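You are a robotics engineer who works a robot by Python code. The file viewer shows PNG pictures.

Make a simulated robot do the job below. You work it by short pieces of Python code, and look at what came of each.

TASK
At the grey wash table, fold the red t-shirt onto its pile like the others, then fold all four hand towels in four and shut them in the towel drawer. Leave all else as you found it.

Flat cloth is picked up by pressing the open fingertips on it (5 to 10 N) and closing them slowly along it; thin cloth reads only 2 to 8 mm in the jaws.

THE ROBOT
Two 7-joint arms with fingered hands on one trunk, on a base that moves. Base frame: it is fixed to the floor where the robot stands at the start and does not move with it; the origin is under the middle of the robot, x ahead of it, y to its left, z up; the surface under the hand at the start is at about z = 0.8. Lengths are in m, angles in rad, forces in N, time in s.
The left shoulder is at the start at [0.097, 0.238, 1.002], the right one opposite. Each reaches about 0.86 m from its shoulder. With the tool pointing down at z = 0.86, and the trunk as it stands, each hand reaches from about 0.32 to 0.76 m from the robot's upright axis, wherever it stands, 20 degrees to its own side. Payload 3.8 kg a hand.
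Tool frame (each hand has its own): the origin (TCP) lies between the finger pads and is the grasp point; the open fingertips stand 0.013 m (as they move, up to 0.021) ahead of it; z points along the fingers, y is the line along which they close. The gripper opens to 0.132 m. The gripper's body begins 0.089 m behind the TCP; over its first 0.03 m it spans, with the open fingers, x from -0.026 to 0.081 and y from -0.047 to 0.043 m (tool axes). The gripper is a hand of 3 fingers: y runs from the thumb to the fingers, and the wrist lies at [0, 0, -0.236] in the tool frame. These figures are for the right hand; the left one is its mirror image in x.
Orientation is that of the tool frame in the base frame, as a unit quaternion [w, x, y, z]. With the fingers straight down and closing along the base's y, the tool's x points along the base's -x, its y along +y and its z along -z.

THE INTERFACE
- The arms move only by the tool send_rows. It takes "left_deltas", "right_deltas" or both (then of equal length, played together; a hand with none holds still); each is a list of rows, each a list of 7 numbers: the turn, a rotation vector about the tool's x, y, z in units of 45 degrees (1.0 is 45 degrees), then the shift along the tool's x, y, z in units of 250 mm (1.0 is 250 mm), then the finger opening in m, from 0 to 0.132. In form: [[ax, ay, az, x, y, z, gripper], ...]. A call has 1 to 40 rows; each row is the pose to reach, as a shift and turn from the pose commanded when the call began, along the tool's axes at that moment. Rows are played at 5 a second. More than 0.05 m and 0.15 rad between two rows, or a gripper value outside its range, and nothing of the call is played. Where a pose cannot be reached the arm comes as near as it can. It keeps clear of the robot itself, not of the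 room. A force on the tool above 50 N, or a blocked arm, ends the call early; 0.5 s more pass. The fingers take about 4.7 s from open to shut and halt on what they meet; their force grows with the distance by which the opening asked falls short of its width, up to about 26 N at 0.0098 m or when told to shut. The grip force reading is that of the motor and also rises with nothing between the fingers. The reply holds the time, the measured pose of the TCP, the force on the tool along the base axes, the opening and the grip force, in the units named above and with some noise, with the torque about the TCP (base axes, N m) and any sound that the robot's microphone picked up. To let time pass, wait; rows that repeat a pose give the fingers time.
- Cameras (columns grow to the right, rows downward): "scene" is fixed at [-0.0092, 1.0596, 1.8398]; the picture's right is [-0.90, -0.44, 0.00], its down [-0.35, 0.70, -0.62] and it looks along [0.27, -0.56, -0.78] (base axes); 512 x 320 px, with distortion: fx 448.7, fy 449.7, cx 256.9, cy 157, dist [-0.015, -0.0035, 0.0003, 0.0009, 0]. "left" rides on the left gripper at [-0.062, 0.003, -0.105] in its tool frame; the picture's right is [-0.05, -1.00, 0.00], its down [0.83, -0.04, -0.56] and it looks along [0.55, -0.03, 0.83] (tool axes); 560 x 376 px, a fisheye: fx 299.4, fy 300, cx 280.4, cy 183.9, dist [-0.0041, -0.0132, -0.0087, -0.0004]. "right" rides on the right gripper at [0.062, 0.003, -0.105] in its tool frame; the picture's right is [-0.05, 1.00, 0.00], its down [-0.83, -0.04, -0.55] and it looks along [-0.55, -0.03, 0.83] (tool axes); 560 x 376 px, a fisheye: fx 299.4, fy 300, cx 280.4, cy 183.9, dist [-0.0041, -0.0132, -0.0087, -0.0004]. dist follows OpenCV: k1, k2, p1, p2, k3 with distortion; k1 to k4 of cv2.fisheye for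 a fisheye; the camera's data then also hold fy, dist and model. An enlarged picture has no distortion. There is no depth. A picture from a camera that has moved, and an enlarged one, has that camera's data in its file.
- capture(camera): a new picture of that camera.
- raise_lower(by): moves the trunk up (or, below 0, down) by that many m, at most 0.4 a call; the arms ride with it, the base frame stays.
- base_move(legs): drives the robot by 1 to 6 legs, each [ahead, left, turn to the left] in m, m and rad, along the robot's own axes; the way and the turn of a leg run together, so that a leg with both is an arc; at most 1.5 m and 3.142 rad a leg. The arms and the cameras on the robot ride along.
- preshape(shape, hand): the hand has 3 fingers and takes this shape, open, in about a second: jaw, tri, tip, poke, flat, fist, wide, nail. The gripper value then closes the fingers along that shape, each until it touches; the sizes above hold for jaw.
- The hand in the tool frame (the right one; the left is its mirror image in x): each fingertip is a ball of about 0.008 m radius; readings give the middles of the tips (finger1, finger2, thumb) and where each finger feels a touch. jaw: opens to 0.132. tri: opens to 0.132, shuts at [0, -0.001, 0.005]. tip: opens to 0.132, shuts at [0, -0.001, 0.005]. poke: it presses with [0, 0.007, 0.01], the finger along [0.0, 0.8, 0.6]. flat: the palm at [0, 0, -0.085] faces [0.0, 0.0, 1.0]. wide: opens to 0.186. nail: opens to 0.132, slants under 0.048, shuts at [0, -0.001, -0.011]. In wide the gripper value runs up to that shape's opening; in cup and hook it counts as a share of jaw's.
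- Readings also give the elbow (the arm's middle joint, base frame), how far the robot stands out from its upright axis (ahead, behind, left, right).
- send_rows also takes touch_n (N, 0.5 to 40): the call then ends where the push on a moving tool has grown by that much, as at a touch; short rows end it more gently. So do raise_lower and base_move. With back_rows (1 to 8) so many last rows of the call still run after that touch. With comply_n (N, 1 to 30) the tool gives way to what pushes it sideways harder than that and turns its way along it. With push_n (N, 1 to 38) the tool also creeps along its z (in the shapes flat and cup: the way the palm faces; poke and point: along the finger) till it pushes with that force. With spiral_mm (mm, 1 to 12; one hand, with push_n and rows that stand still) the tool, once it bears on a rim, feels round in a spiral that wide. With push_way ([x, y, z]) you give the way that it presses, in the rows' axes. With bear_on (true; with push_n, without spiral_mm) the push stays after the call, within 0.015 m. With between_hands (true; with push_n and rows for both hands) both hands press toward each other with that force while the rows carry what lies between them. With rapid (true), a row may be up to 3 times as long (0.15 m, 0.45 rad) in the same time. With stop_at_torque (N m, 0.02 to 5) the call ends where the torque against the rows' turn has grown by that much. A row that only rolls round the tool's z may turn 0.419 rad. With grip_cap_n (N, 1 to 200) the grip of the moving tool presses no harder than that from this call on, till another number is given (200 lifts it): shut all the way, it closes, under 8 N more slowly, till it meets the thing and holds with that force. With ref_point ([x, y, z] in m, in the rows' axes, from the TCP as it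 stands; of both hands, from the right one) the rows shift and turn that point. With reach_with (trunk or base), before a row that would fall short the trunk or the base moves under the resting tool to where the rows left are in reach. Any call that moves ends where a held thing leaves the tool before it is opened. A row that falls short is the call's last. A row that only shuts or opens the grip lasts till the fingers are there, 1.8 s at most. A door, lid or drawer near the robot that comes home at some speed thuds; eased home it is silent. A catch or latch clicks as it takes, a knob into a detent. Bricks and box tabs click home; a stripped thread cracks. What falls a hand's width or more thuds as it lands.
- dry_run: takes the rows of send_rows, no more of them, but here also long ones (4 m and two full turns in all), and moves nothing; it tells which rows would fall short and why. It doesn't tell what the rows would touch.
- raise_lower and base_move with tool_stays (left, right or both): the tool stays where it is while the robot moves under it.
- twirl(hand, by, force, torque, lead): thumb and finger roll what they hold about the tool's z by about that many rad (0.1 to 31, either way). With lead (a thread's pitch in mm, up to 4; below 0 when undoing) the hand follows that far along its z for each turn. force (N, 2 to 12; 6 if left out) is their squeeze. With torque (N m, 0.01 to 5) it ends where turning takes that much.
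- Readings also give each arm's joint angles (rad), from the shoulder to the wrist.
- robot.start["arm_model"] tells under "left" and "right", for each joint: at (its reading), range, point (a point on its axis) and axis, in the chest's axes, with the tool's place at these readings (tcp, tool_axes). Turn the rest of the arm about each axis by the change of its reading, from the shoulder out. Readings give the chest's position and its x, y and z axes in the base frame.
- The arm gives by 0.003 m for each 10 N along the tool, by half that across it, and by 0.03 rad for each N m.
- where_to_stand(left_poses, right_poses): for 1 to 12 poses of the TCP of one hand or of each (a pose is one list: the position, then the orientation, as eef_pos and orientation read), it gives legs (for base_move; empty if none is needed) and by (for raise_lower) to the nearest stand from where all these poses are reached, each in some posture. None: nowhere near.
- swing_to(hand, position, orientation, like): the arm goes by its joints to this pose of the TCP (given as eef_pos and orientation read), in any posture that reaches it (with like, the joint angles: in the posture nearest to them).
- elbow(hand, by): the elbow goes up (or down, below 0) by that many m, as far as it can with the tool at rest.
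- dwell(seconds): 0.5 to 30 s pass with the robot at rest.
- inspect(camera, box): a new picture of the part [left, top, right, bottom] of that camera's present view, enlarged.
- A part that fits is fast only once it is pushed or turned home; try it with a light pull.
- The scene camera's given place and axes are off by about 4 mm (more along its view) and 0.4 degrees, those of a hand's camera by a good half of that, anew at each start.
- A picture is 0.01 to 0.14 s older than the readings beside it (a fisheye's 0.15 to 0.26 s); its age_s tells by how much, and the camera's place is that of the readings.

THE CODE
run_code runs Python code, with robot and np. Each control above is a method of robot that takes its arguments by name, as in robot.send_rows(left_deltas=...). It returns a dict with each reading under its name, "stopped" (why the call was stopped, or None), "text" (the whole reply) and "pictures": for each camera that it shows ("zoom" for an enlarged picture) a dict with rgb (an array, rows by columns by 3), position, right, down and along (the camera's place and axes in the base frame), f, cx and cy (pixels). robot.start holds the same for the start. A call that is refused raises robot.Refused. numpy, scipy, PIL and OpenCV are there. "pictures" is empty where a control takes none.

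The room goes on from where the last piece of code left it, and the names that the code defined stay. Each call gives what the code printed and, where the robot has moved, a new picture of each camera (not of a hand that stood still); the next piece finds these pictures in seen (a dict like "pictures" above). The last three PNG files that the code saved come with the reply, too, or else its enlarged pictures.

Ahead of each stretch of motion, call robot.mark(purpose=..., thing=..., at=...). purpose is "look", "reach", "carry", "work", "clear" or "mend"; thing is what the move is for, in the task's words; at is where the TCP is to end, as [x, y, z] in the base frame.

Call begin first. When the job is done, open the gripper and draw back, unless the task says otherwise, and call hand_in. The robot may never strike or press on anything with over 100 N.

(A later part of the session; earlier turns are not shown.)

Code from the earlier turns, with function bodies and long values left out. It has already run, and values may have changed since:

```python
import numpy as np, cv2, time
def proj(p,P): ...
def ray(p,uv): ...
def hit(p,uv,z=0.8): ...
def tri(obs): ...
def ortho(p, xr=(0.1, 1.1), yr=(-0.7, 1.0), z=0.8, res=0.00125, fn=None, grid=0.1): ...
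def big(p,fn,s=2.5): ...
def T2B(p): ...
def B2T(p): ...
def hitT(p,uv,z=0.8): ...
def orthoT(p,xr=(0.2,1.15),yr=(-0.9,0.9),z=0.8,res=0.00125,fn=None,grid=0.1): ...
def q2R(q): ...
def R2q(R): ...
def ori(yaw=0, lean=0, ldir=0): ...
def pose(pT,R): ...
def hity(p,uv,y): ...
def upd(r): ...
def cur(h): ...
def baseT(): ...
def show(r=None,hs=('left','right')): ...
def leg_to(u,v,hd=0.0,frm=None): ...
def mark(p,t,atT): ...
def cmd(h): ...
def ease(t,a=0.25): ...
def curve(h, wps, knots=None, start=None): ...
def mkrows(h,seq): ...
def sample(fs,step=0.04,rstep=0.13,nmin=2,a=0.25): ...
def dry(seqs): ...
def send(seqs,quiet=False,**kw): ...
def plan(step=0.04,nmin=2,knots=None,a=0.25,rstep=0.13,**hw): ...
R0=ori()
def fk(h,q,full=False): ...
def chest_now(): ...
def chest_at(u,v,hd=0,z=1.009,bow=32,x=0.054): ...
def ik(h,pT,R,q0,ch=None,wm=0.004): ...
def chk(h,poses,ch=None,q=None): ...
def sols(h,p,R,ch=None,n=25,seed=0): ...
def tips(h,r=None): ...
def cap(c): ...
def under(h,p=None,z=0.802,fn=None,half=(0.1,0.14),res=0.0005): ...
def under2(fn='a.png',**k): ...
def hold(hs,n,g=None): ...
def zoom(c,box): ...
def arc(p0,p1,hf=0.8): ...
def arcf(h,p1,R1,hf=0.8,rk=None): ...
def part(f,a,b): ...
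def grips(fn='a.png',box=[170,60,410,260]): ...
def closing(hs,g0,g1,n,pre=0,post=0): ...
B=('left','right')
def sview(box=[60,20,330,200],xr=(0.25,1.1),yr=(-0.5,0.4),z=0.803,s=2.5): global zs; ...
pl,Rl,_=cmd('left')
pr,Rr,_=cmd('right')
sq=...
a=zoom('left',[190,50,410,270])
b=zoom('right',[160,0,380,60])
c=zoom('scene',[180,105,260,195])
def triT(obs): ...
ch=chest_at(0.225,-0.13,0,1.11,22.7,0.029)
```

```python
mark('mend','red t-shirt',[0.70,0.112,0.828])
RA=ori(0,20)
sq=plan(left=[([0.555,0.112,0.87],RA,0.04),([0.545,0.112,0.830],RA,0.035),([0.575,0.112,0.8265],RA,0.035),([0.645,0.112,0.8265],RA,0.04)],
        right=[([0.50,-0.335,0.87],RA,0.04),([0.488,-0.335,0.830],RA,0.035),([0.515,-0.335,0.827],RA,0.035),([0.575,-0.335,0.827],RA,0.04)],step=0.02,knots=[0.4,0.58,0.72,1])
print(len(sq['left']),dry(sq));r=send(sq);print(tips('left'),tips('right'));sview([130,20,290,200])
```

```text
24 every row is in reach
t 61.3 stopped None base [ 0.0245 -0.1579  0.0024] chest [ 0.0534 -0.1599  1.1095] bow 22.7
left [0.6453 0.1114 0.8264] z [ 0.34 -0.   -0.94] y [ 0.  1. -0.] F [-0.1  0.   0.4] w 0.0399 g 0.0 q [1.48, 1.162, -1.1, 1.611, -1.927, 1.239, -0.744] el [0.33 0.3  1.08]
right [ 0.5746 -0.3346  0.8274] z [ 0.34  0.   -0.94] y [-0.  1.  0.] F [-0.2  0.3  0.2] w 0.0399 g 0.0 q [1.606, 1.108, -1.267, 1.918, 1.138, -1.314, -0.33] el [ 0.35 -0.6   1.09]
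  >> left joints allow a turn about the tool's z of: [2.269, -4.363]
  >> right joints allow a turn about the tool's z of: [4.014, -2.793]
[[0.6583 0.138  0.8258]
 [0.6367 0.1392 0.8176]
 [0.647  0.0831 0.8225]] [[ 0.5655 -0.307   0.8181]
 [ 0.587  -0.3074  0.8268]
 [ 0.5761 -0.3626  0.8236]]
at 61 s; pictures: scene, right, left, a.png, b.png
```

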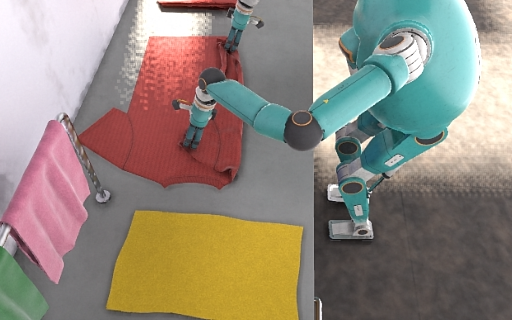

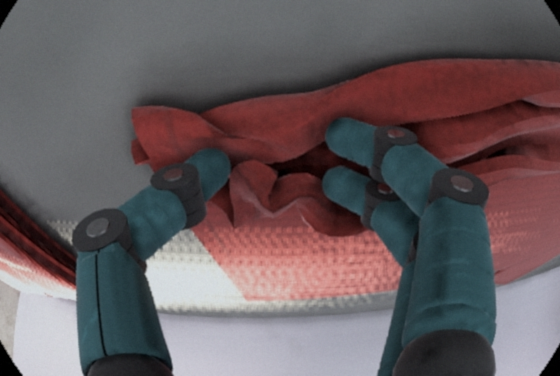

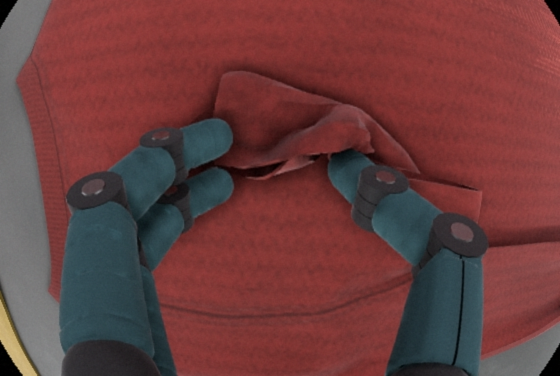

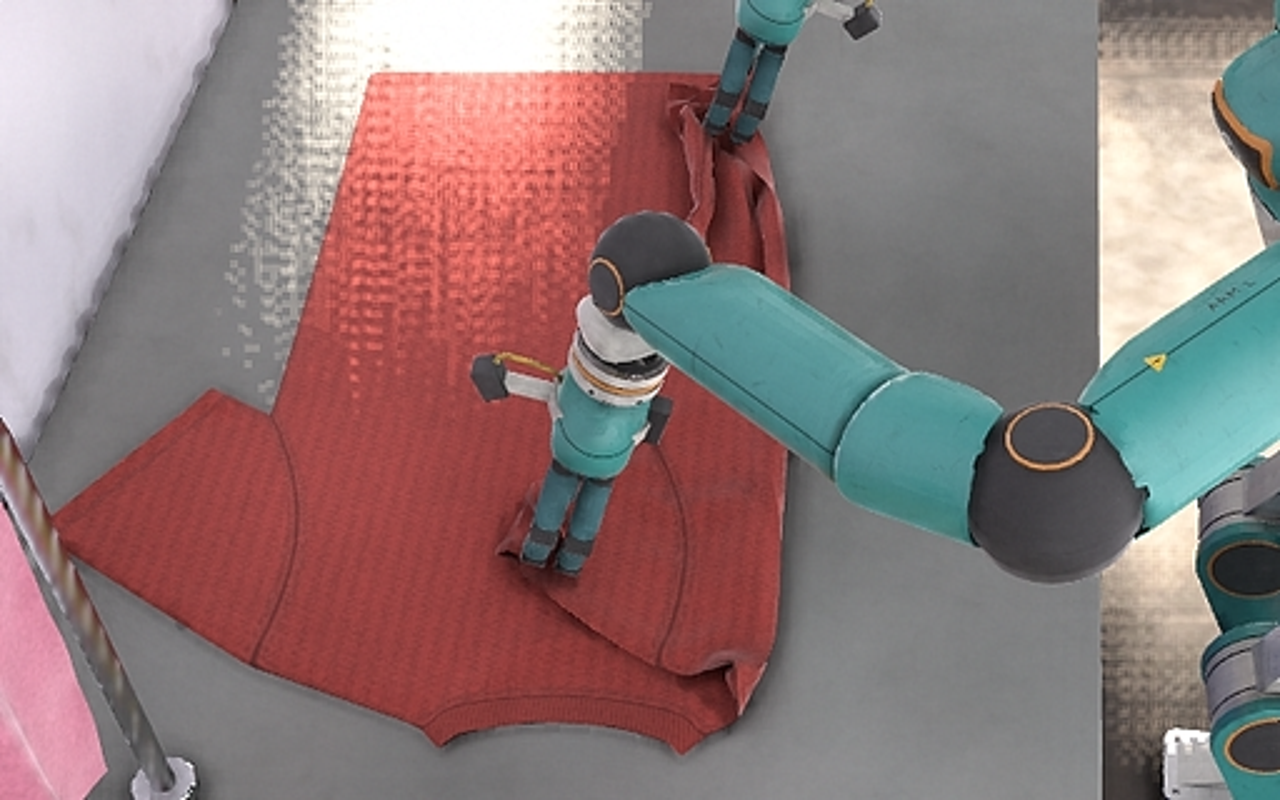

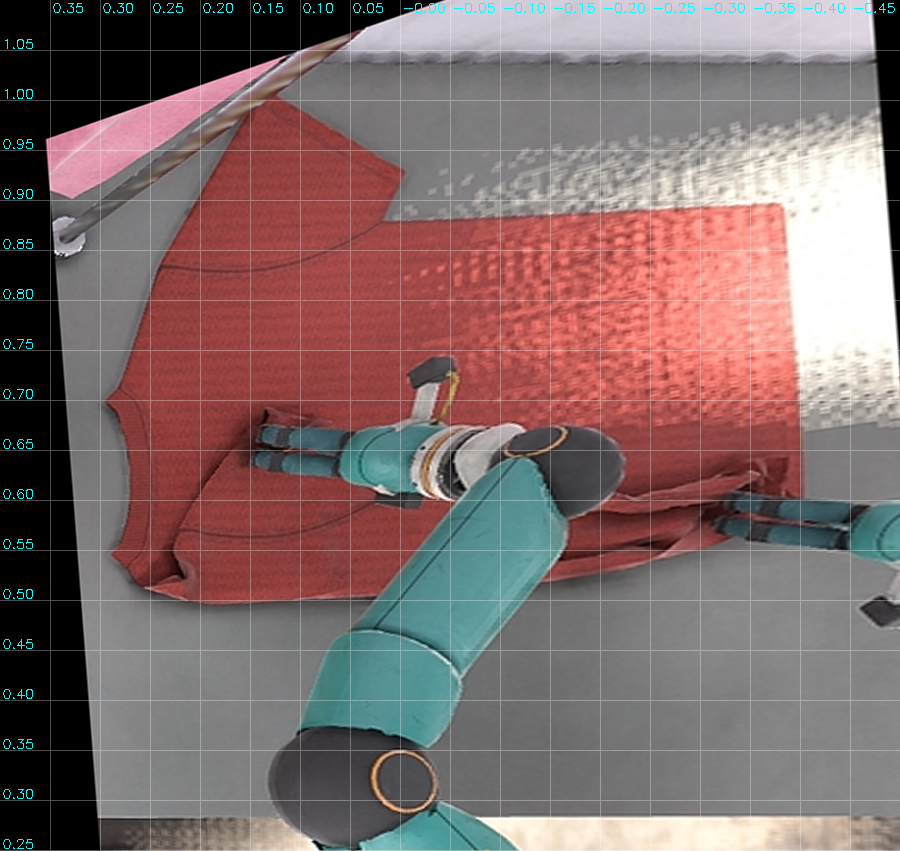

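```python
mark('mend','red t-shirt',[0.52,-0.34,0.82])
sq=plan(left=[([0.68,0.114,0.8245],ori(0,24),0.05),([0.725,0.116,0.8245],ori(0,34),0.055)],
        right=[([0.572,-0.338,0.8215],ori(0,8),0.05),([0.522,-0.342,0.8195],ori(0,0),0.05)],step=0.015,knots=[0.4,1])
print(len(sq['left']),dry(sq));r=send(sq);print(tips('left'),tips('right'));sview([130,20,290,200])
```

```text
10 every row is in reach
t 63.7 stopped None base [ 0.0245 -0.1579  0.0024] chest [ 0.0531 -0.16    1.1101] bow 22.6
left [0.7258 0.1157 0.8252] z [ 0.56 -0.   -0.83] y [0. 1. 0.] F [0.1 0.2 0.3] w 0.0543 g 0.2 q [1.463, 1.07, -1.1, 1.436, -2.138, 1.018, -0.75] el [0.35 0.28 1.06]
right [ 0.5221 -0.3421  0.8197] z [-0. -0. -1.] y [-0.  1. -0.] F [0.6 0.5 0.4] w 0.0493 g 0.0 q [1.623, 1.086, -1.262, 1.803, 1.496, -1.452, -0.487] el [ 0.36 -0.59  1.1 ]
  >> left joints allow a turn about the tool's z of: [2.443, -4.363]
  >> right joints allow a turn about the tool's z of: [3.491, -2.443]
[[0.7381 0.1503 0.8271]
 [0.7184 0.1507 0.8144]
 [0.7274 0.08   0.8219]] [[ 0.5104 -0.3087  0.8149]
 [ 0.5336 -0.3092  0.8152]
 [ 0.5225 -0.3762  0.8147]]
at 64 s; pictures: scene, right, left, a.png, b.png
```

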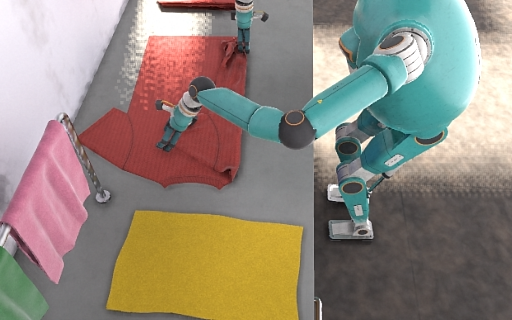

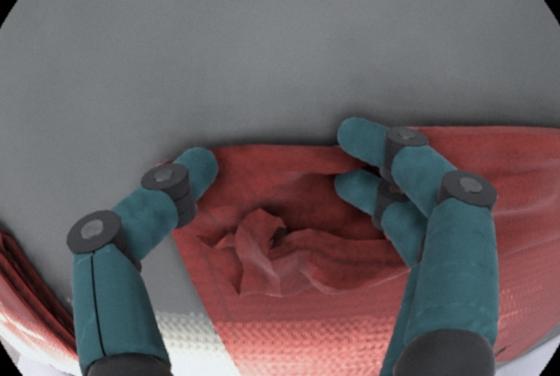

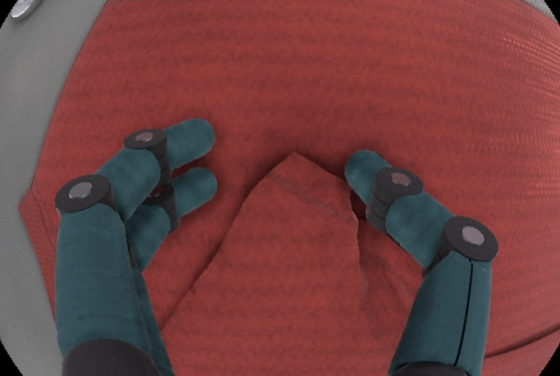

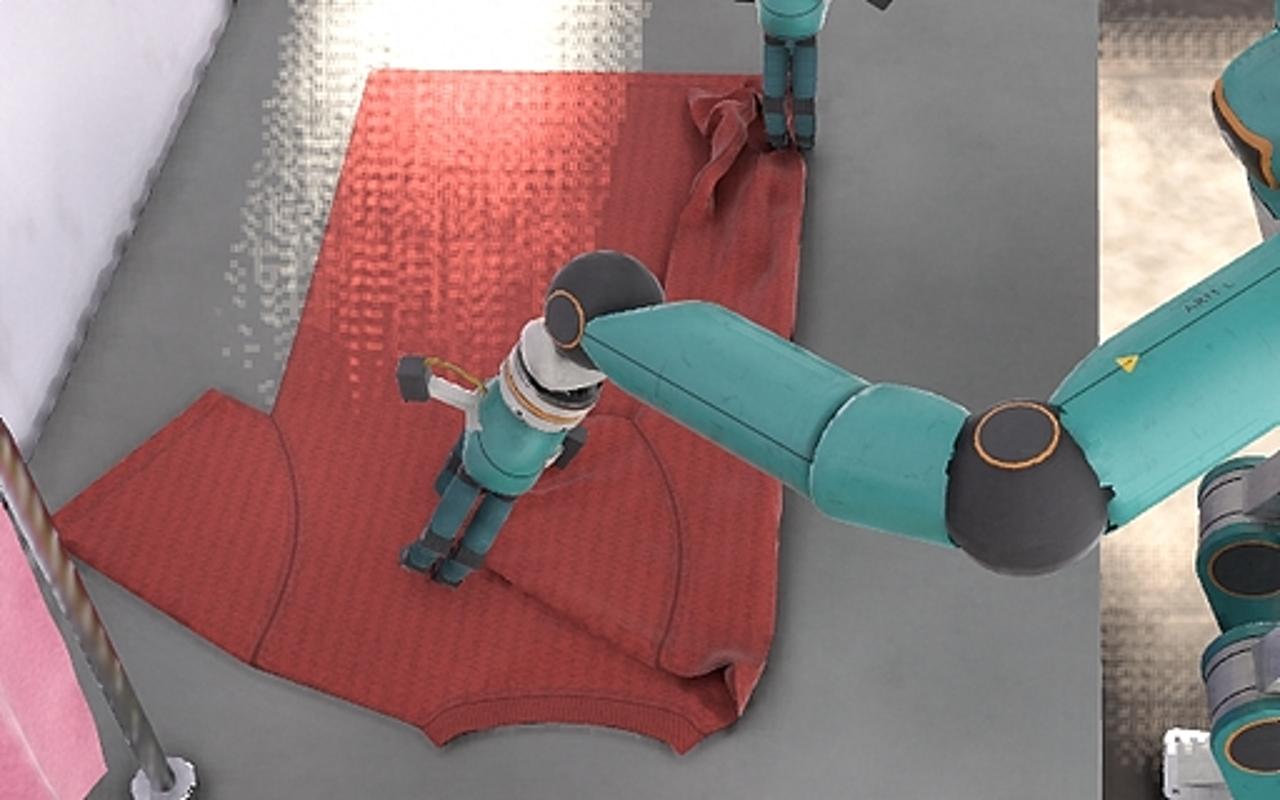

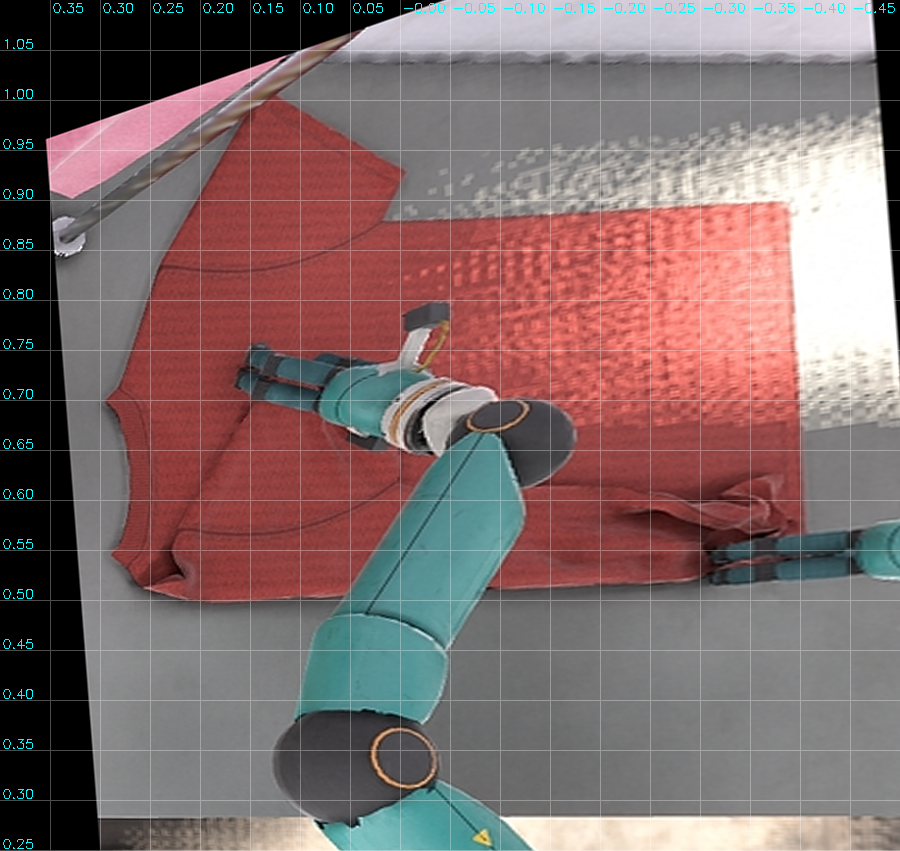

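```python
for uu in (0.76,0.80,0.84,0.88,0.92,0.96,1.0):
    r=robot.where_to_stand(left_poses=[pose([uu,0.08,0.812],ori(60))],right_poses=[pose([uu,-0.40,0.812],ori(90))])
    print(uu,r['text'].replace('\n',' '))
r=robot.where_to_stand(left_poses=[pose([0.937,0.107,0.812],ori(60))],right_poses=[pose([0.85,-0.36,0.812],ori(90))]);print(r['text'])
zr=zoom('scene',[320,0,512,190]);big(zr,'a.png',3)
```

```text
0.76 legs: [[0.15, 0.0, 0.0]] by: 0.0
0.8 legs: [[0.15, 0.0, 0.0]] by: 0.0
0.84 legs: None by: None
0.88 legs: None by: None
0.92 legs: None by: None
0.96 legs: None by: None
1.0 legs: None by: None
legs: None
by: None
at 64 s; pictures: scene, a.png
```

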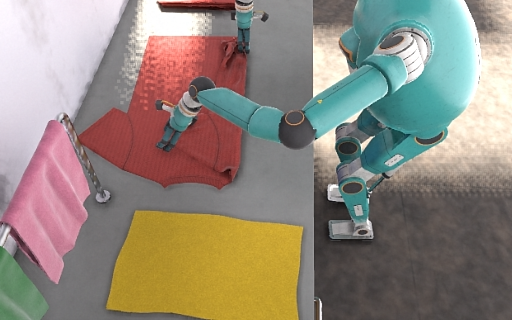

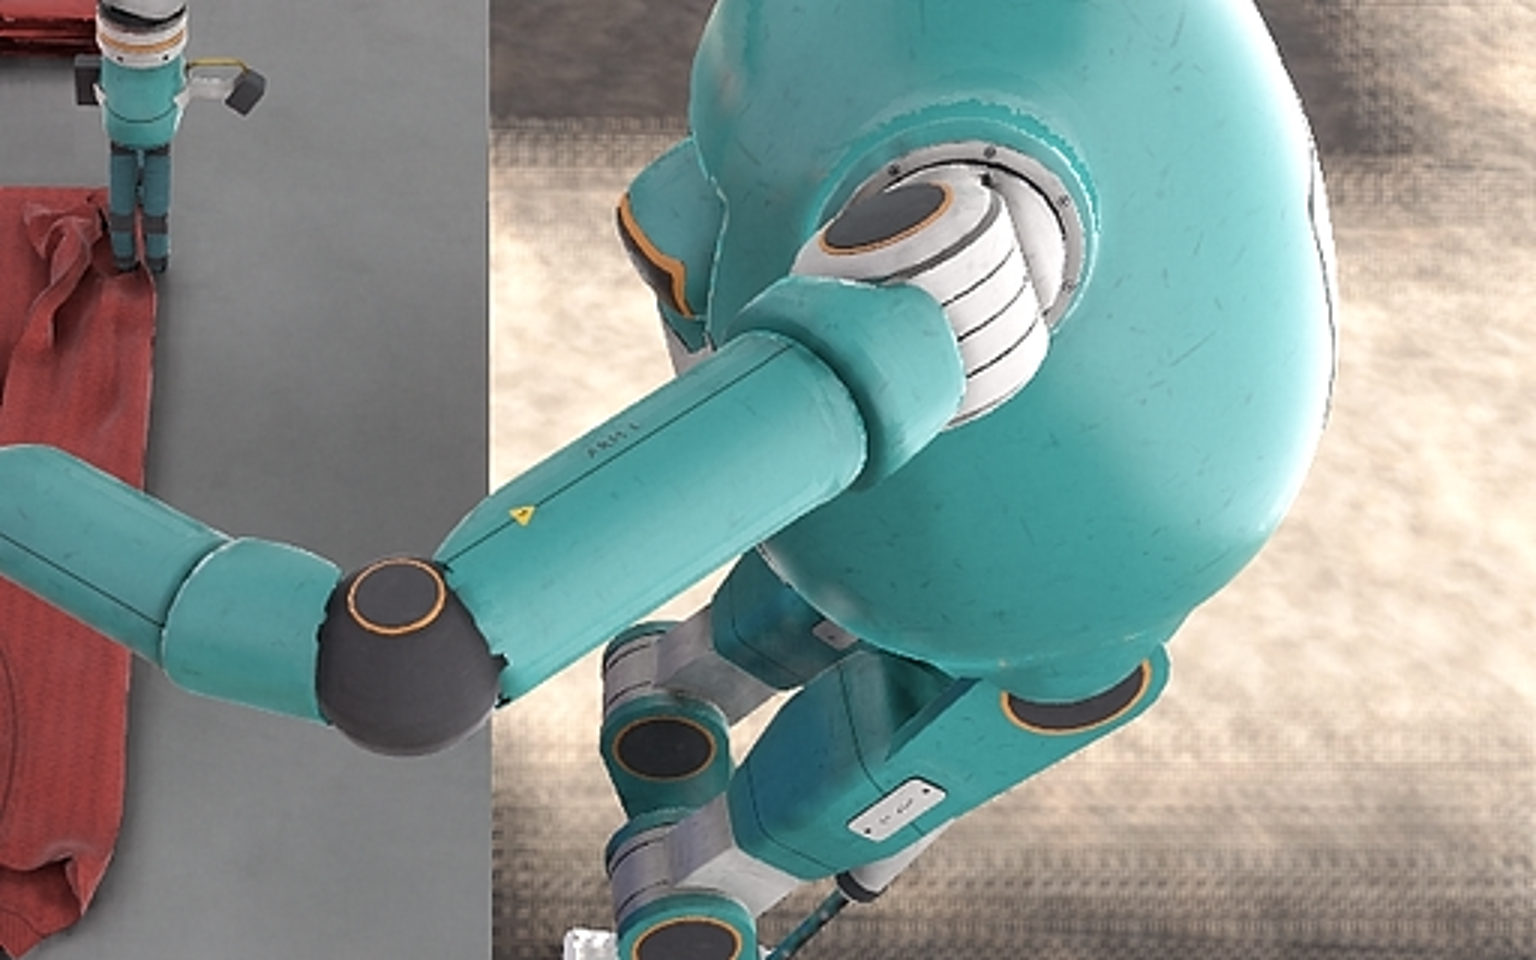

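```python
def hitv(p,uv,v):
    d=B2T(ray(p,uv));o=B2T(p['position']);t=(v-o[1])/d[:,1];return o+d*t[:,None]
def hitu(p,uv,u):
    d=B2T(ray(p,uv));o=B2T(p['position']);t=(u-o[0])/d[:,0];return o+d*t[:,None]
pts=np.array([[620,205],[665,320],[680,370],[760,545],[800,590],[870,650]])/3
for v in (-0.16,-0.10,-0.05): print(v,hitv(zr,pts,v)[:,[0,2]].round(3).tolist())
print('knee',hitv(zr,np.array([[603,680],[607,870]])/3,-0.25)[0],hitv(zr,np.array([[607,870]])/3,-0.07))
for b,hd in ((0.20,0),(0.21,-0.14),(0.21,-0.25)):
    ch=chest_at(b,-0.13,hd,1.11,22.7,0.029);print(b,hd)
    chk('left',[([0.85,0.1,0.9],ori(30,10)),([0.92,0.115,0.815],ori(60))],ch)
    chk('right',[([0.8,-0.33,0.9],ori(45,0)),([0.85,-0.36,0.815],ori(90))],ch)
```

```text
-0.16 [[0.222, 0.99], [0.181, 0.904], [0.165, 0.863], [0.085, 0.709], [0.048, 0.667], [-0.015, 0.608]]
-0.1 [[0.231, 1.034], [0.192, 0.953], [0.177, 0.915], [0.1, 0.768], [0.066, 0.728], [0.006, 0.673]]
-0.05 [[0.238, 1.071], [0.201, 0.993], [0.186, 0.957], [0.113, 0.818], [0.08, 0.779], [0.024, 0.726]]
knee [ 0.1566 -0.25    0.458 ] [[ 0.157  -0.07    0.4406]]
0.2 0
left [0.85 0.1  0.9 ] e0.0000 [ 1.77  0.99 -1.2   1.27 -1.67  1.47 -0.37] el [0.56 0.26 1.12]
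left [0.92  0.115 0.815] e0.0201 [ 1.82  0.49 -1.3   0.2  -1.56  1.42 -0.43] el [0.6  0.11 1.08]
right [ 0.8  -0.33  0.9 ] e0.0000 [ 1.88  0.98 -1.36  1.32  1.68 -1.53 -1.6 ] el [ 0.56 -0.51  1.15]
right [ 0.85  -0.36   0.815] e0.0001 [ 1.77  0.82 -1.4   0.95  1.64 -1.4  -2.64] el [ 0.58 -0.48  1.1 ]
0.21 -0.14
left [0.85 0.1  0.9 ] e0.0000 [ 1.67  1.26 -1.16  1.51 -1.64  1.45 -0.26] el [0.58 0.29 1.13]
left [0.92  0.115 0.815] e0.0001 [ 1.71  0.85 -1.28  0.65 -1.55  1.45 -0.22] el [0.63 0.17 1.09]
right [ 0.8  -0.33  0.9 ] e0.0001 [ 1.94  0.76 -1.38  1.17  1.68 -1.54 -1.67] el [ 0.55 -0.49  1.14]
right [ 0.85  -0.36   0.815] e0.0002 [ 1.84  0.56 -1.41  0.71  1.64 -1.43 -2.75] el [ 0.57 -0.45  1.09]
0.21 -0.25
left [0.85 0.1  0.9 ] e0.0000 [ 1.57  1.45 -1.12  1.63 -1.61  1.41 -0.23] el [0.58 0.29 1.14]
left [0.92  0.115 0.815] e0.0000 [ 1.61  1.09 -1.26  0.9  -1.52  1.43 -0.11] el [0.64 0.21 1.09]
right [ 0.8  -0.33  0.9 ] e0.0001 [ 1.98  0.56 -1.38  0.96  1.67 -1.55 -1.78] el [ 0.53 -0.47  1.14]
right [ 0.85  -0.36   0.815] e0.0053 [ 1.9   0.25 -1.37  0.27  1.61 -1.45 -2.97] el [ 0.55 -0.38  1.08]
at 64 s; pictures: none, as the robot has not moved
```

```python
mark('work','red t-shirt',[0.38,0.13,0.817])
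sq=plan(left=[([0.70,0.12,0.86],ori(0,28),0.058),([0.55,0.135,0.86],ori(0,3),0.06),([0.522,0.135,0.826],R0,0.06)],
        right=[([0.522,-0.340,0.828],R0,0.05),([0.54,-0.325,0.834],R0,0.055),([0.542,-0.325,0.826],R0,0.055)],step=0.035,knots=[0.25,0.78,1])
print(len(sq['left']),dry(sq));r=send(sq,quiet=True)
r=send(hold(B,3),push_n=3)
pl=cmd('left')[0];pr=cmd('right')[0]
sq=plan(left=[(pl+[-0.04,0,0],None,None)],right=[(pr+[-0.046,0,0],None,None)],step=0.012,a=0.2)
r=send(sq,push_n=3);sview([80,20,320,200])
```

```text
14 every row is in reach
t 67.9 stopped None base [ 0.0245 -0.1579  0.0024] chest [ 0.0531 -0.1599  1.1099] bow 22.7
left [0.523  0.1352 0.8223] z [ 0.  0. -1.] y [0.01 1.   0.  ] F [0.4 0.1 0.4] w 0.059 g 0.0 q [1.436, 1.316, -1.096, 1.801, -1.635, 1.449, -0.756] el [0.3  0.33 1.1 ]
right [ 0.5417 -0.3245  0.8229] z [-0. -0. -1.] y [-0.  1. -0.] F [0.2 0.8 0.6] w 0.0537 g 0.0 q [1.651, 1.012, -1.257, 1.707, 1.499, -1.473, -0.51] el [ 0.37 -0.57  1.09]
  >> left_mean force: [0.22, 0.09, 0.23]
  >> right_mean force: [0.01, 0.67, 0.3]
  >> left joints allow a turn about the tool's z of: [2.269, -3.665]
  >> right joints allow a turn about the tool's z of: [3.491, -2.443]
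t 69.5 stopped None base [ 0.0245 -0.1579  0.0024] chest [ 0.0531 -0.16    1.1099] bow 22.7
left [0.4829 0.1348 0.8178] z [ 0.  0. -1.] y [0.01 1.   0.  ] F [ 1.  -0.1  2.5] w 0.0592 g 0.0 q [1.381, 1.398, -1.086, 1.965, -1.648, 1.412, -0.672] el [0.28 0.35 1.1 ]
right [ 0.4958 -0.3252  0.8169] z [-0. -0. -1.] y [-0.  1. -0.] F [0.5 0.1 0.6] w 0.0538 g 0.1 q [1.607, 1.077, -1.251, 1.904, 1.468, -1.463, -0.382] el [ 0.36 -0.59  1.09]
  >> left joints allow a turn about the tool's z of: [2.269, -3.665]
  >> right joints allow a turn about the tool's z of: [3.316, -2.618]
at 70 s; pictures: scene, right, left, a.png, b.png
```

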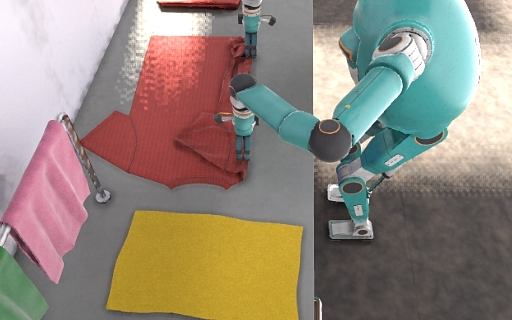

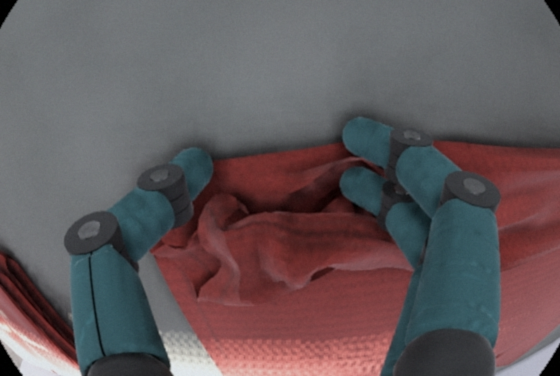

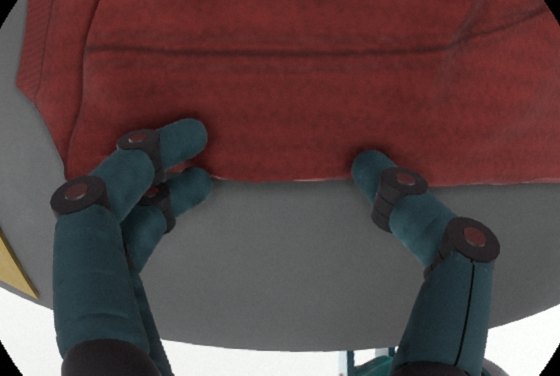

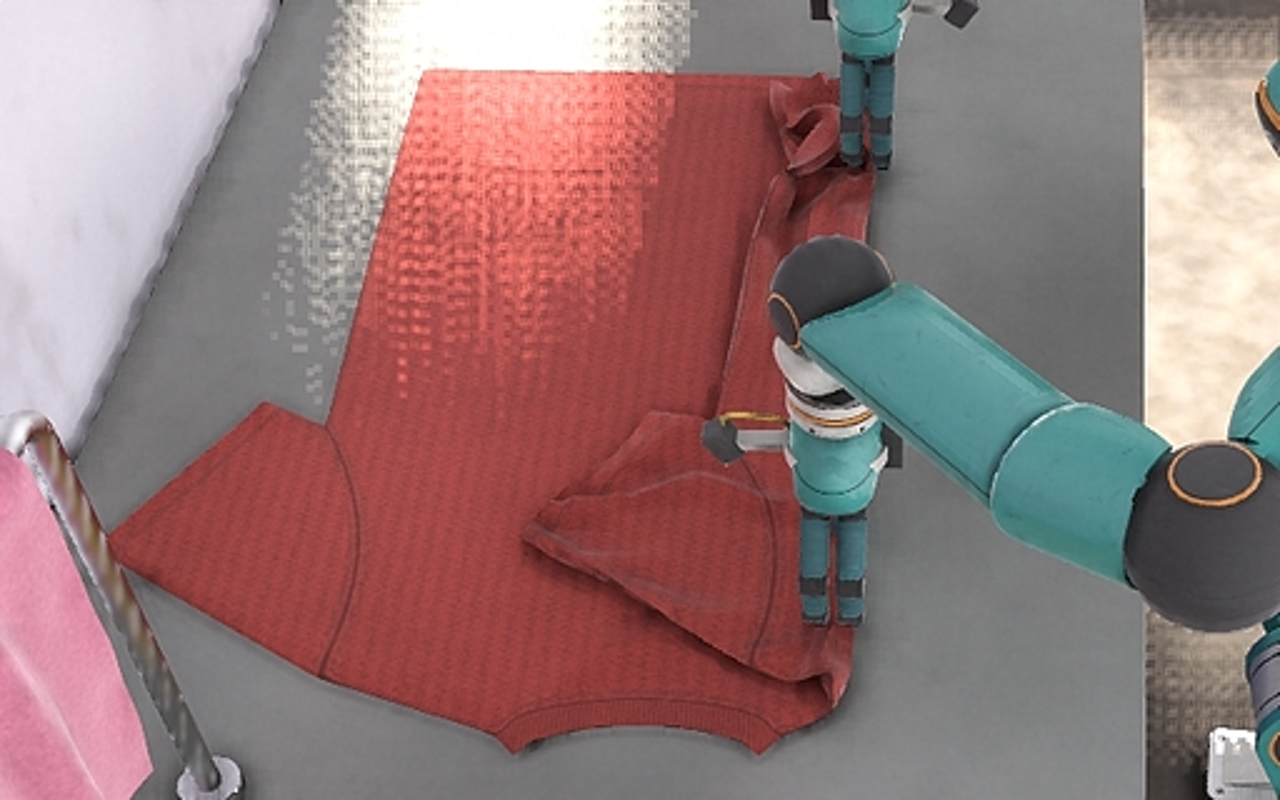

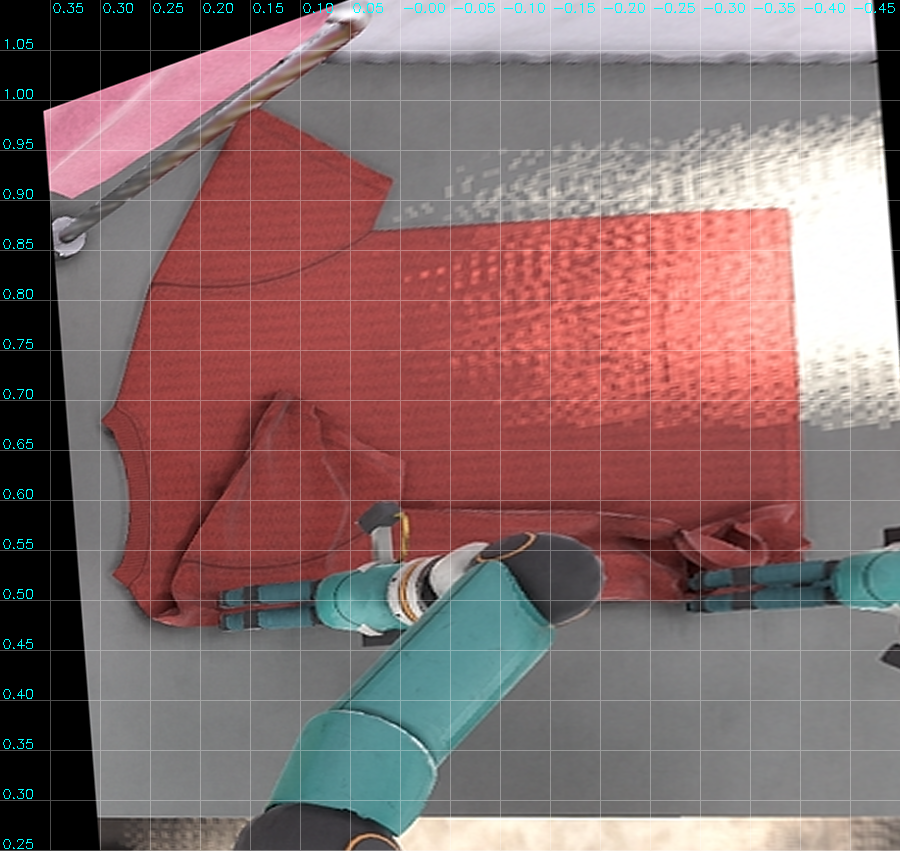

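```python
mark('mend','red t-shirt',[0.52,-0.25,0.818])
pr=cmd('right')[0]
sq=plan(right=[(pr+[-0.002,0.005,0.018],None,None),([0.515,-0.245,0.838],None,None),([0.519,-0.24,0.821],None,None)],step=0.025,knots=[0.2,0.75,1])
r=send(sq,quiet=True)
r=send(hold(B,5),push_n=5)
print(r['left_torque'],r['right_torque'])
mark('work','red t-shirt',[0.38,0.13,0.817])
pl=cmd('left')[0];pr=cmd('right')[0]
sq=plan(left=[(pl+[-0.035,0,0],None,None)],right=[(pr+[-0.05,0,0],None,None)],step=0.012,a=0.2)
r=send(sq,push_n=5);sview([80,20,320,200])
```

```text
t 73.9 stopped None base [ 0.0245 -0.1579  0.0024] chest [ 0.0528 -0.1601  1.1099] bow 22.6
left [0.4827 0.1347 0.8169] z [ 0.01  0.   -1.  ] y [0.01 1.   0.  ] F [ 0.6 -0.4  5.2] w 0.0592 g 0.1 q [1.379, 1.396, -1.087, 1.965, -1.651, 1.412, -0.67] el [0.28 0.35 1.1 ]
right [ 0.5189 -0.2397  0.8172] z [-0.  0. -1.] y [-0.  1.  0.] F [0.4 0.5 2.7] w 0.0558 g 0.1 q [1.681, 0.815, -1.257, 1.705, 1.447, -1.511, -0.319] el [ 0.4  -0.51  1.07]
  >> left_mean force: [0.85, 0.03, 4.17]
  >> right_mean force: [0.06, 0.64, 1.75]
  >> left joints allow a turn about the tool's z of: [2.269, -3.665]
  >> right joints allow a turn about the tool's z of: [3.316, -2.618]
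[0.1, 0.06, 0.0] [-0.05, -0.03, -0.02]
t 75.7 stopped None base [ 0.0245 -0.1579  0.0024] chest [ 0.0529 -0.16    1.1099] bow 22.6
left [0.4484 0.135  0.8174] z [ 0.01  0.   -1.  ] y [0.01 1.   0.  ] F [ 1.7 -0.1  4.2] w 0.0588 g 0.1 q [1.337, 1.47, -1.077, 2.103, -1.662, 1.384, -0.604] el [0.26 0.36 1.11]
right [ 0.4695 -0.2392  0.817 ] z [ 0.  0. -1.] y [-0.  1.  0.] F [1.7 0.6 4.9] w 0.0546 g 0.1 q [1.649, 0.86, -1.251, 1.911, 1.422, -1.522, -0.164] el [ 0.39 -0.53  1.07]
  >> left joints allow a turn about the tool's z of: [2.269, -3.491]
  >> right joints allow a turn about the tool's z of: [3.316, -2.793]
at 76 s; pictures: scene, right, left, a.png, b.png
```

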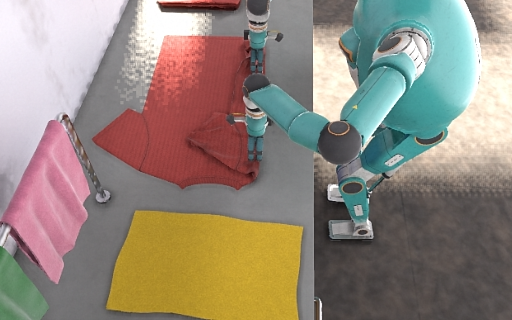

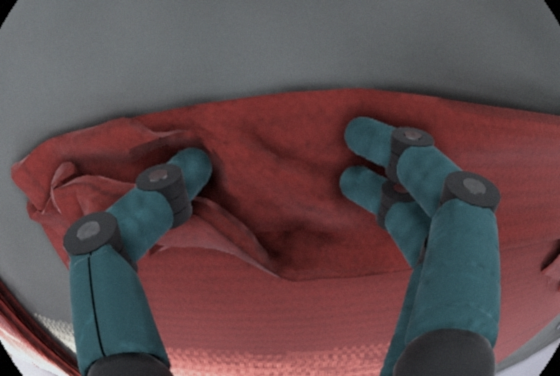

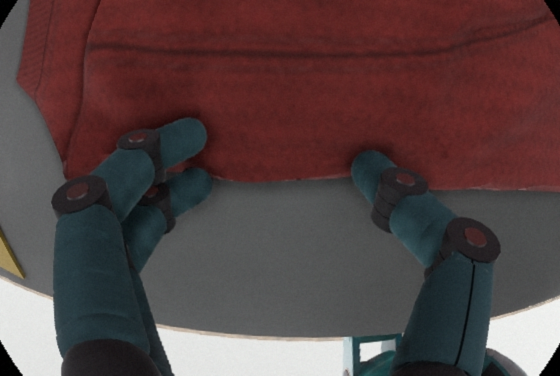

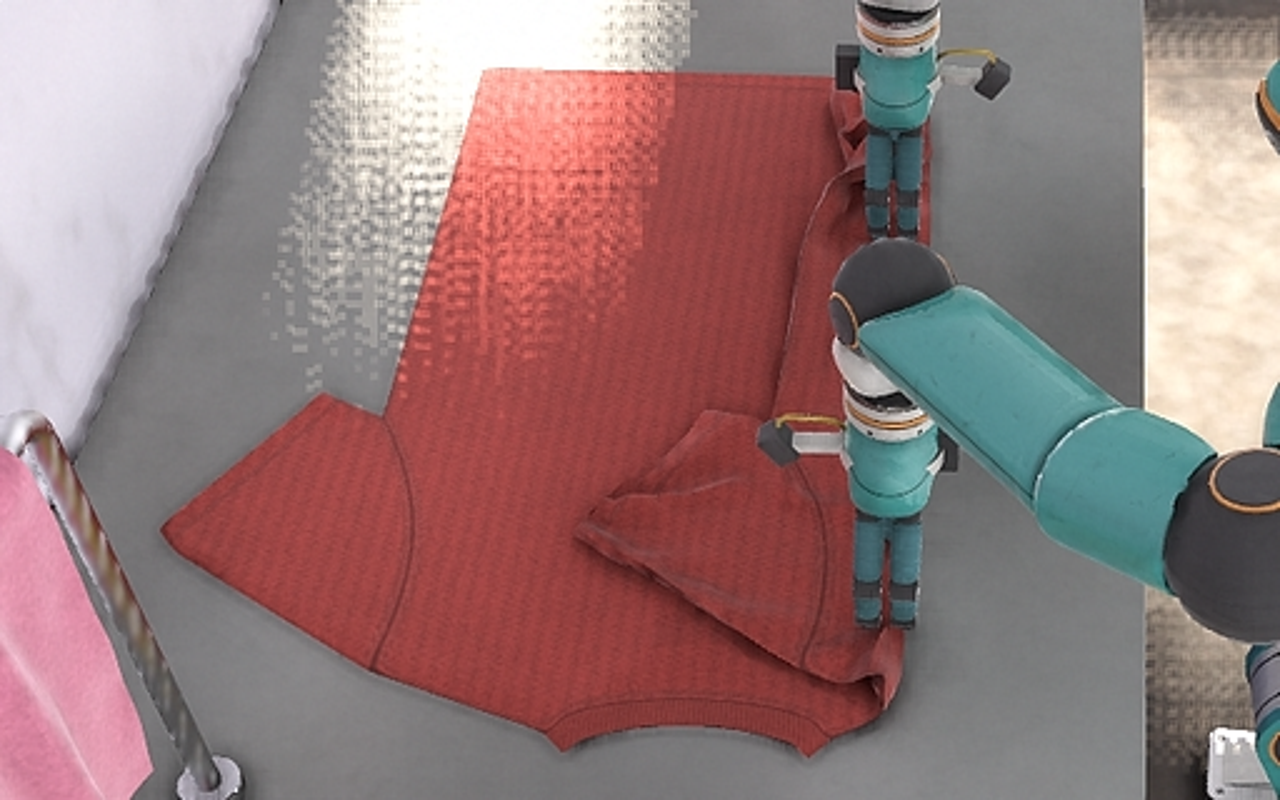

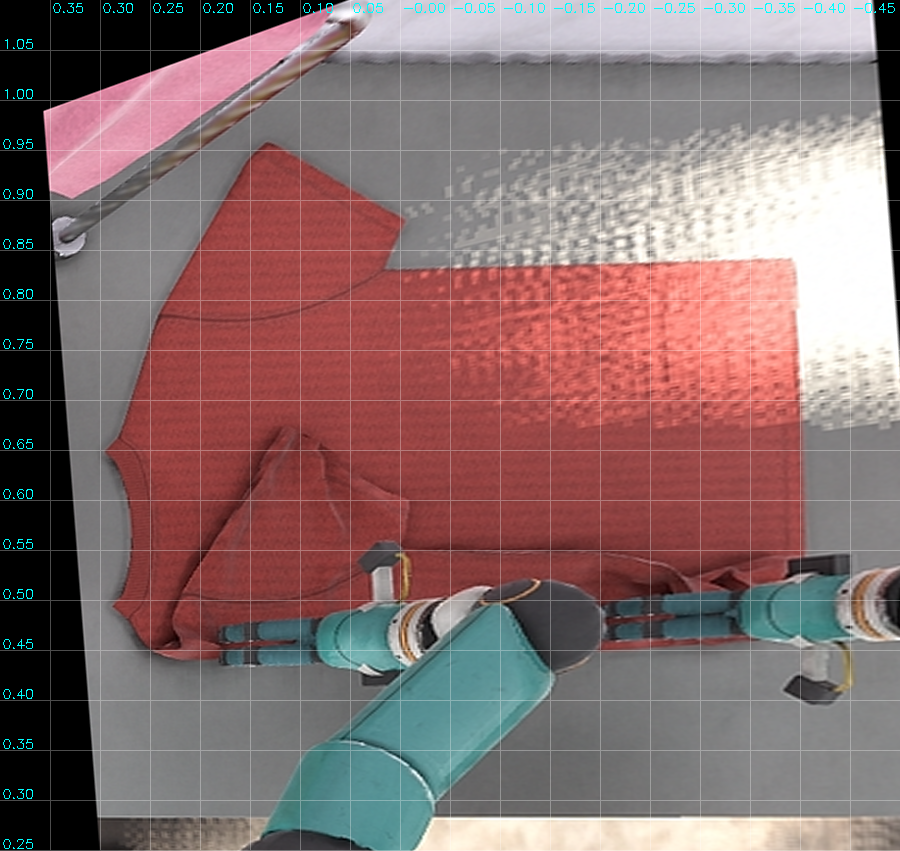

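```python
pl=cmd('left')[0];pr=cmd('right')[0]
sq=plan(left=[(pl+[-0.085,0,0],None,None)],right=[(pr+[-0.094,0,0],None,None)],step=0.016,a=0.2)
print(dry(sq));r=send(sq,push_n=5);sview([80,20,320,200])
orthoT(cap('right'),xr=(0.3,0.6),yr=(-0.45,-0.1),z=0.808,res=0.0005,fn='c.png',grid=0.02)
```

```text
every row is in reach
t 77.8 stopped None base [ 0.0245 -0.1579  0.0024] chest [ 0.053  -0.1601  1.1099] bow 22.7
left [0.3641 0.1345 0.8169] z [ 0.01  0.   -1.  ] y [0.01 1.   0.  ] F [ 1.8 -0.1  5.7] w 0.0587 g 0.0 q [1.23, 1.639, -1.059, 2.407, -1.707, 1.302, -0.449] el [0.21 0.38 1.14]
right [ 0.3763 -0.2391  0.8173] z [ 0.  0. -1.] y [0. 1. 0.] F [1.3 0.3 4.6] w 0.0557 g 0.1 q [1.606, 0.885, -1.258, 2.239, 1.374, -1.56, 0.131] el [ 0.39 -0.54  1.06]
  >> left joints allow a turn about the tool's z of: [2.443, -3.316]
  >> right joints allow a turn about the tool's z of: [2.967, -3.142]
at 78 s; pictures: scene, right, left, a.png, b.png, c.png
```

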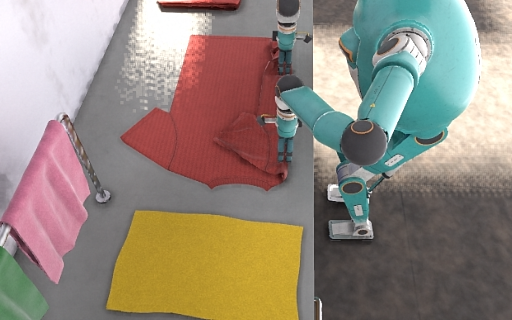

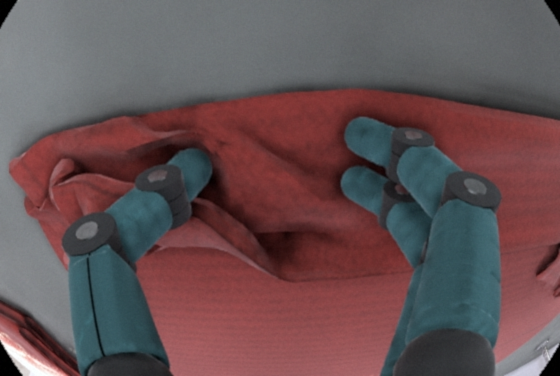

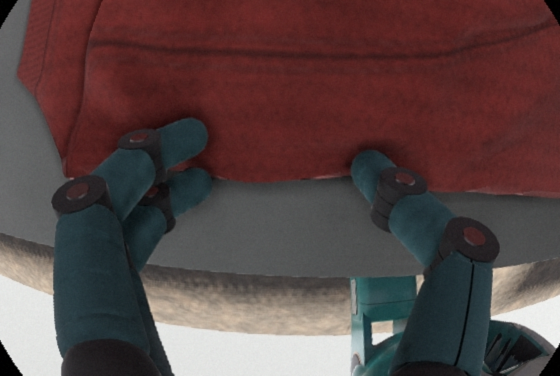

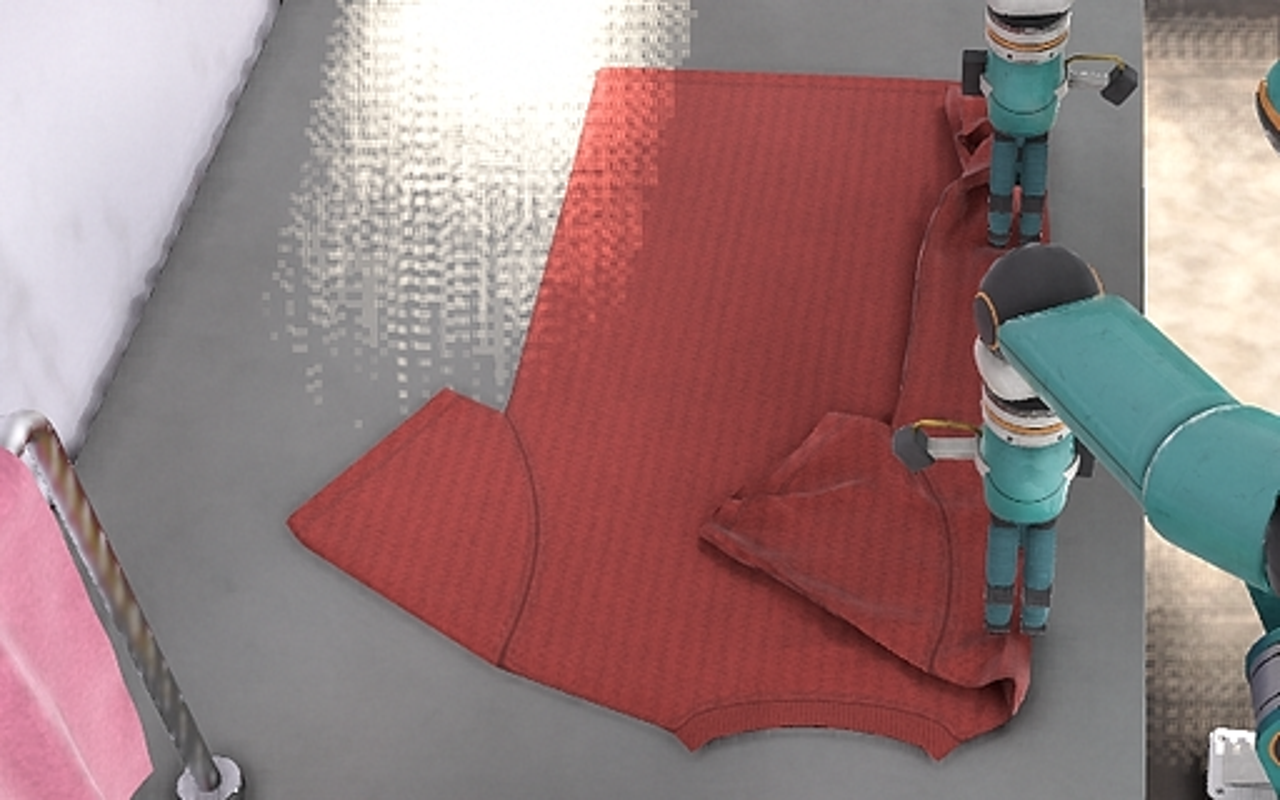

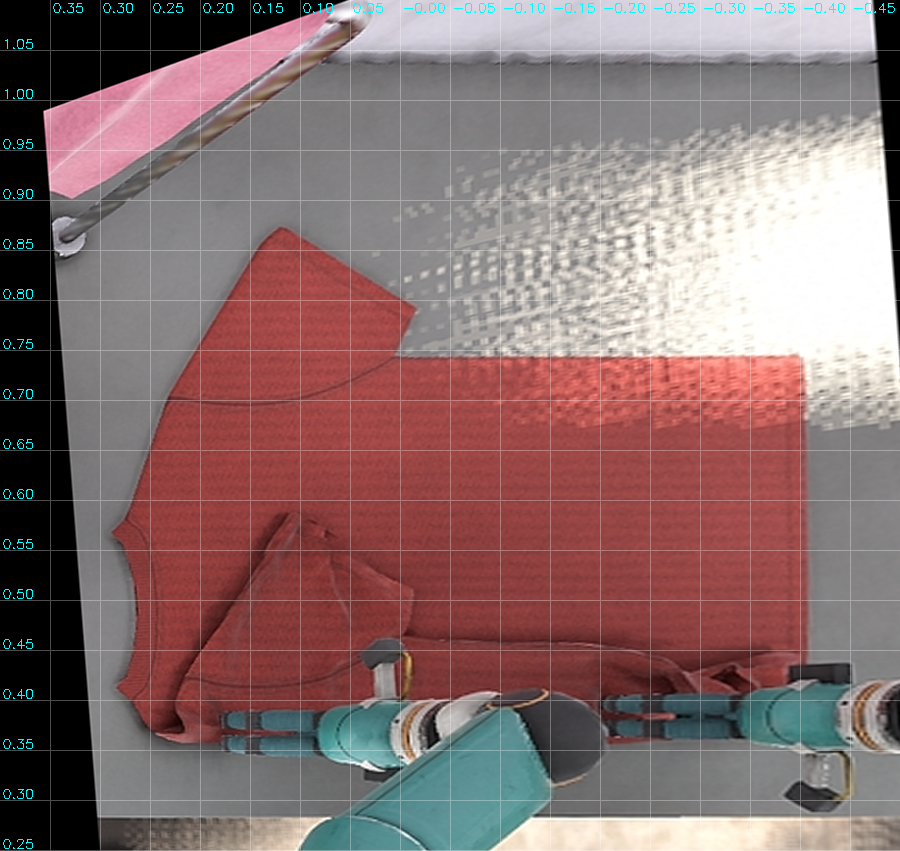

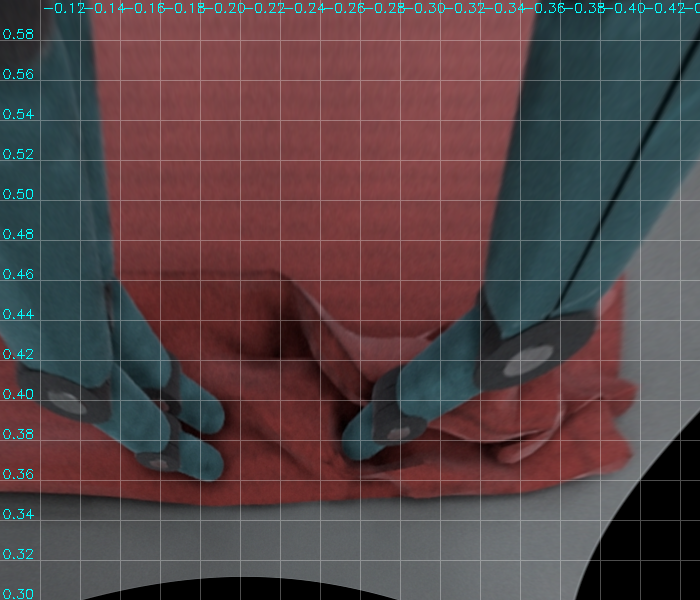

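```python
mark('mend','red t-shirt',[0.45,-0.335,0.826])
pl=cmd('left')[0];pr=cmd('right')[0]
sq=plan(left=[(pl+[0.003,0,0.03],None,None),([0.42,0.125,0.88],ori(8),0.065),([0.48,0.12,0.895],ori(18),0.07),([0.52,0.115,0.90],ori(25),0.07),([0.62,0.11,0.90],ori(45),0.07)],
        right=[(pr+[-0.004,-0.004,0.03],None,0.05),([0.352,-0.31,0.85],None,0.04),([0.346,-0.335,0.829],None,0.035),([0.37,-0.337,0.8255],None,0.035),([0.447,-0.340,0.8255],None,0.04)],step=0.025,knots=[0.15,0.42,0.58,0.7,1])
print(len(sq['left']),dry(sq));r=send(sq);sview([130,20,320,200])
```

```text
23 every row is in reach
t 82.8 stopped None base [ 0.0245 -0.1579  0.0024] chest [ 0.0535 -0.1599  1.1095] bow 22.7
left [0.6192 0.1112 0.8966] z [-0.01  0.   -1.  ] y [-0.71  0.71  0.01] F [ 0.3 -0.   0.2] w 0.0698 g 0.1 q [1.663, 1.068, -1.049, 1.333, -1.618, 1.669, -0.157] el [0.36 0.26 1.11]
right [ 0.4458 -0.3405  0.823 ] z [-0. -0. -1.] y [-0.  1. -0.] F [-0.3  0.7 -0.1] w 0.039 g 0.1 q [1.539, 1.178, -1.194, 2.115, 1.454, -1.485, -0.283] el [ 0.34 -0.62  1.09]
  >> left joints allow a turn about the tool's z of: [2.793, -3.142]
  >> right joints allow a turn about the tool's z of: [3.316, -2.618]
at 83 s; pictures: scene, right, left, a.png, b.png
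```

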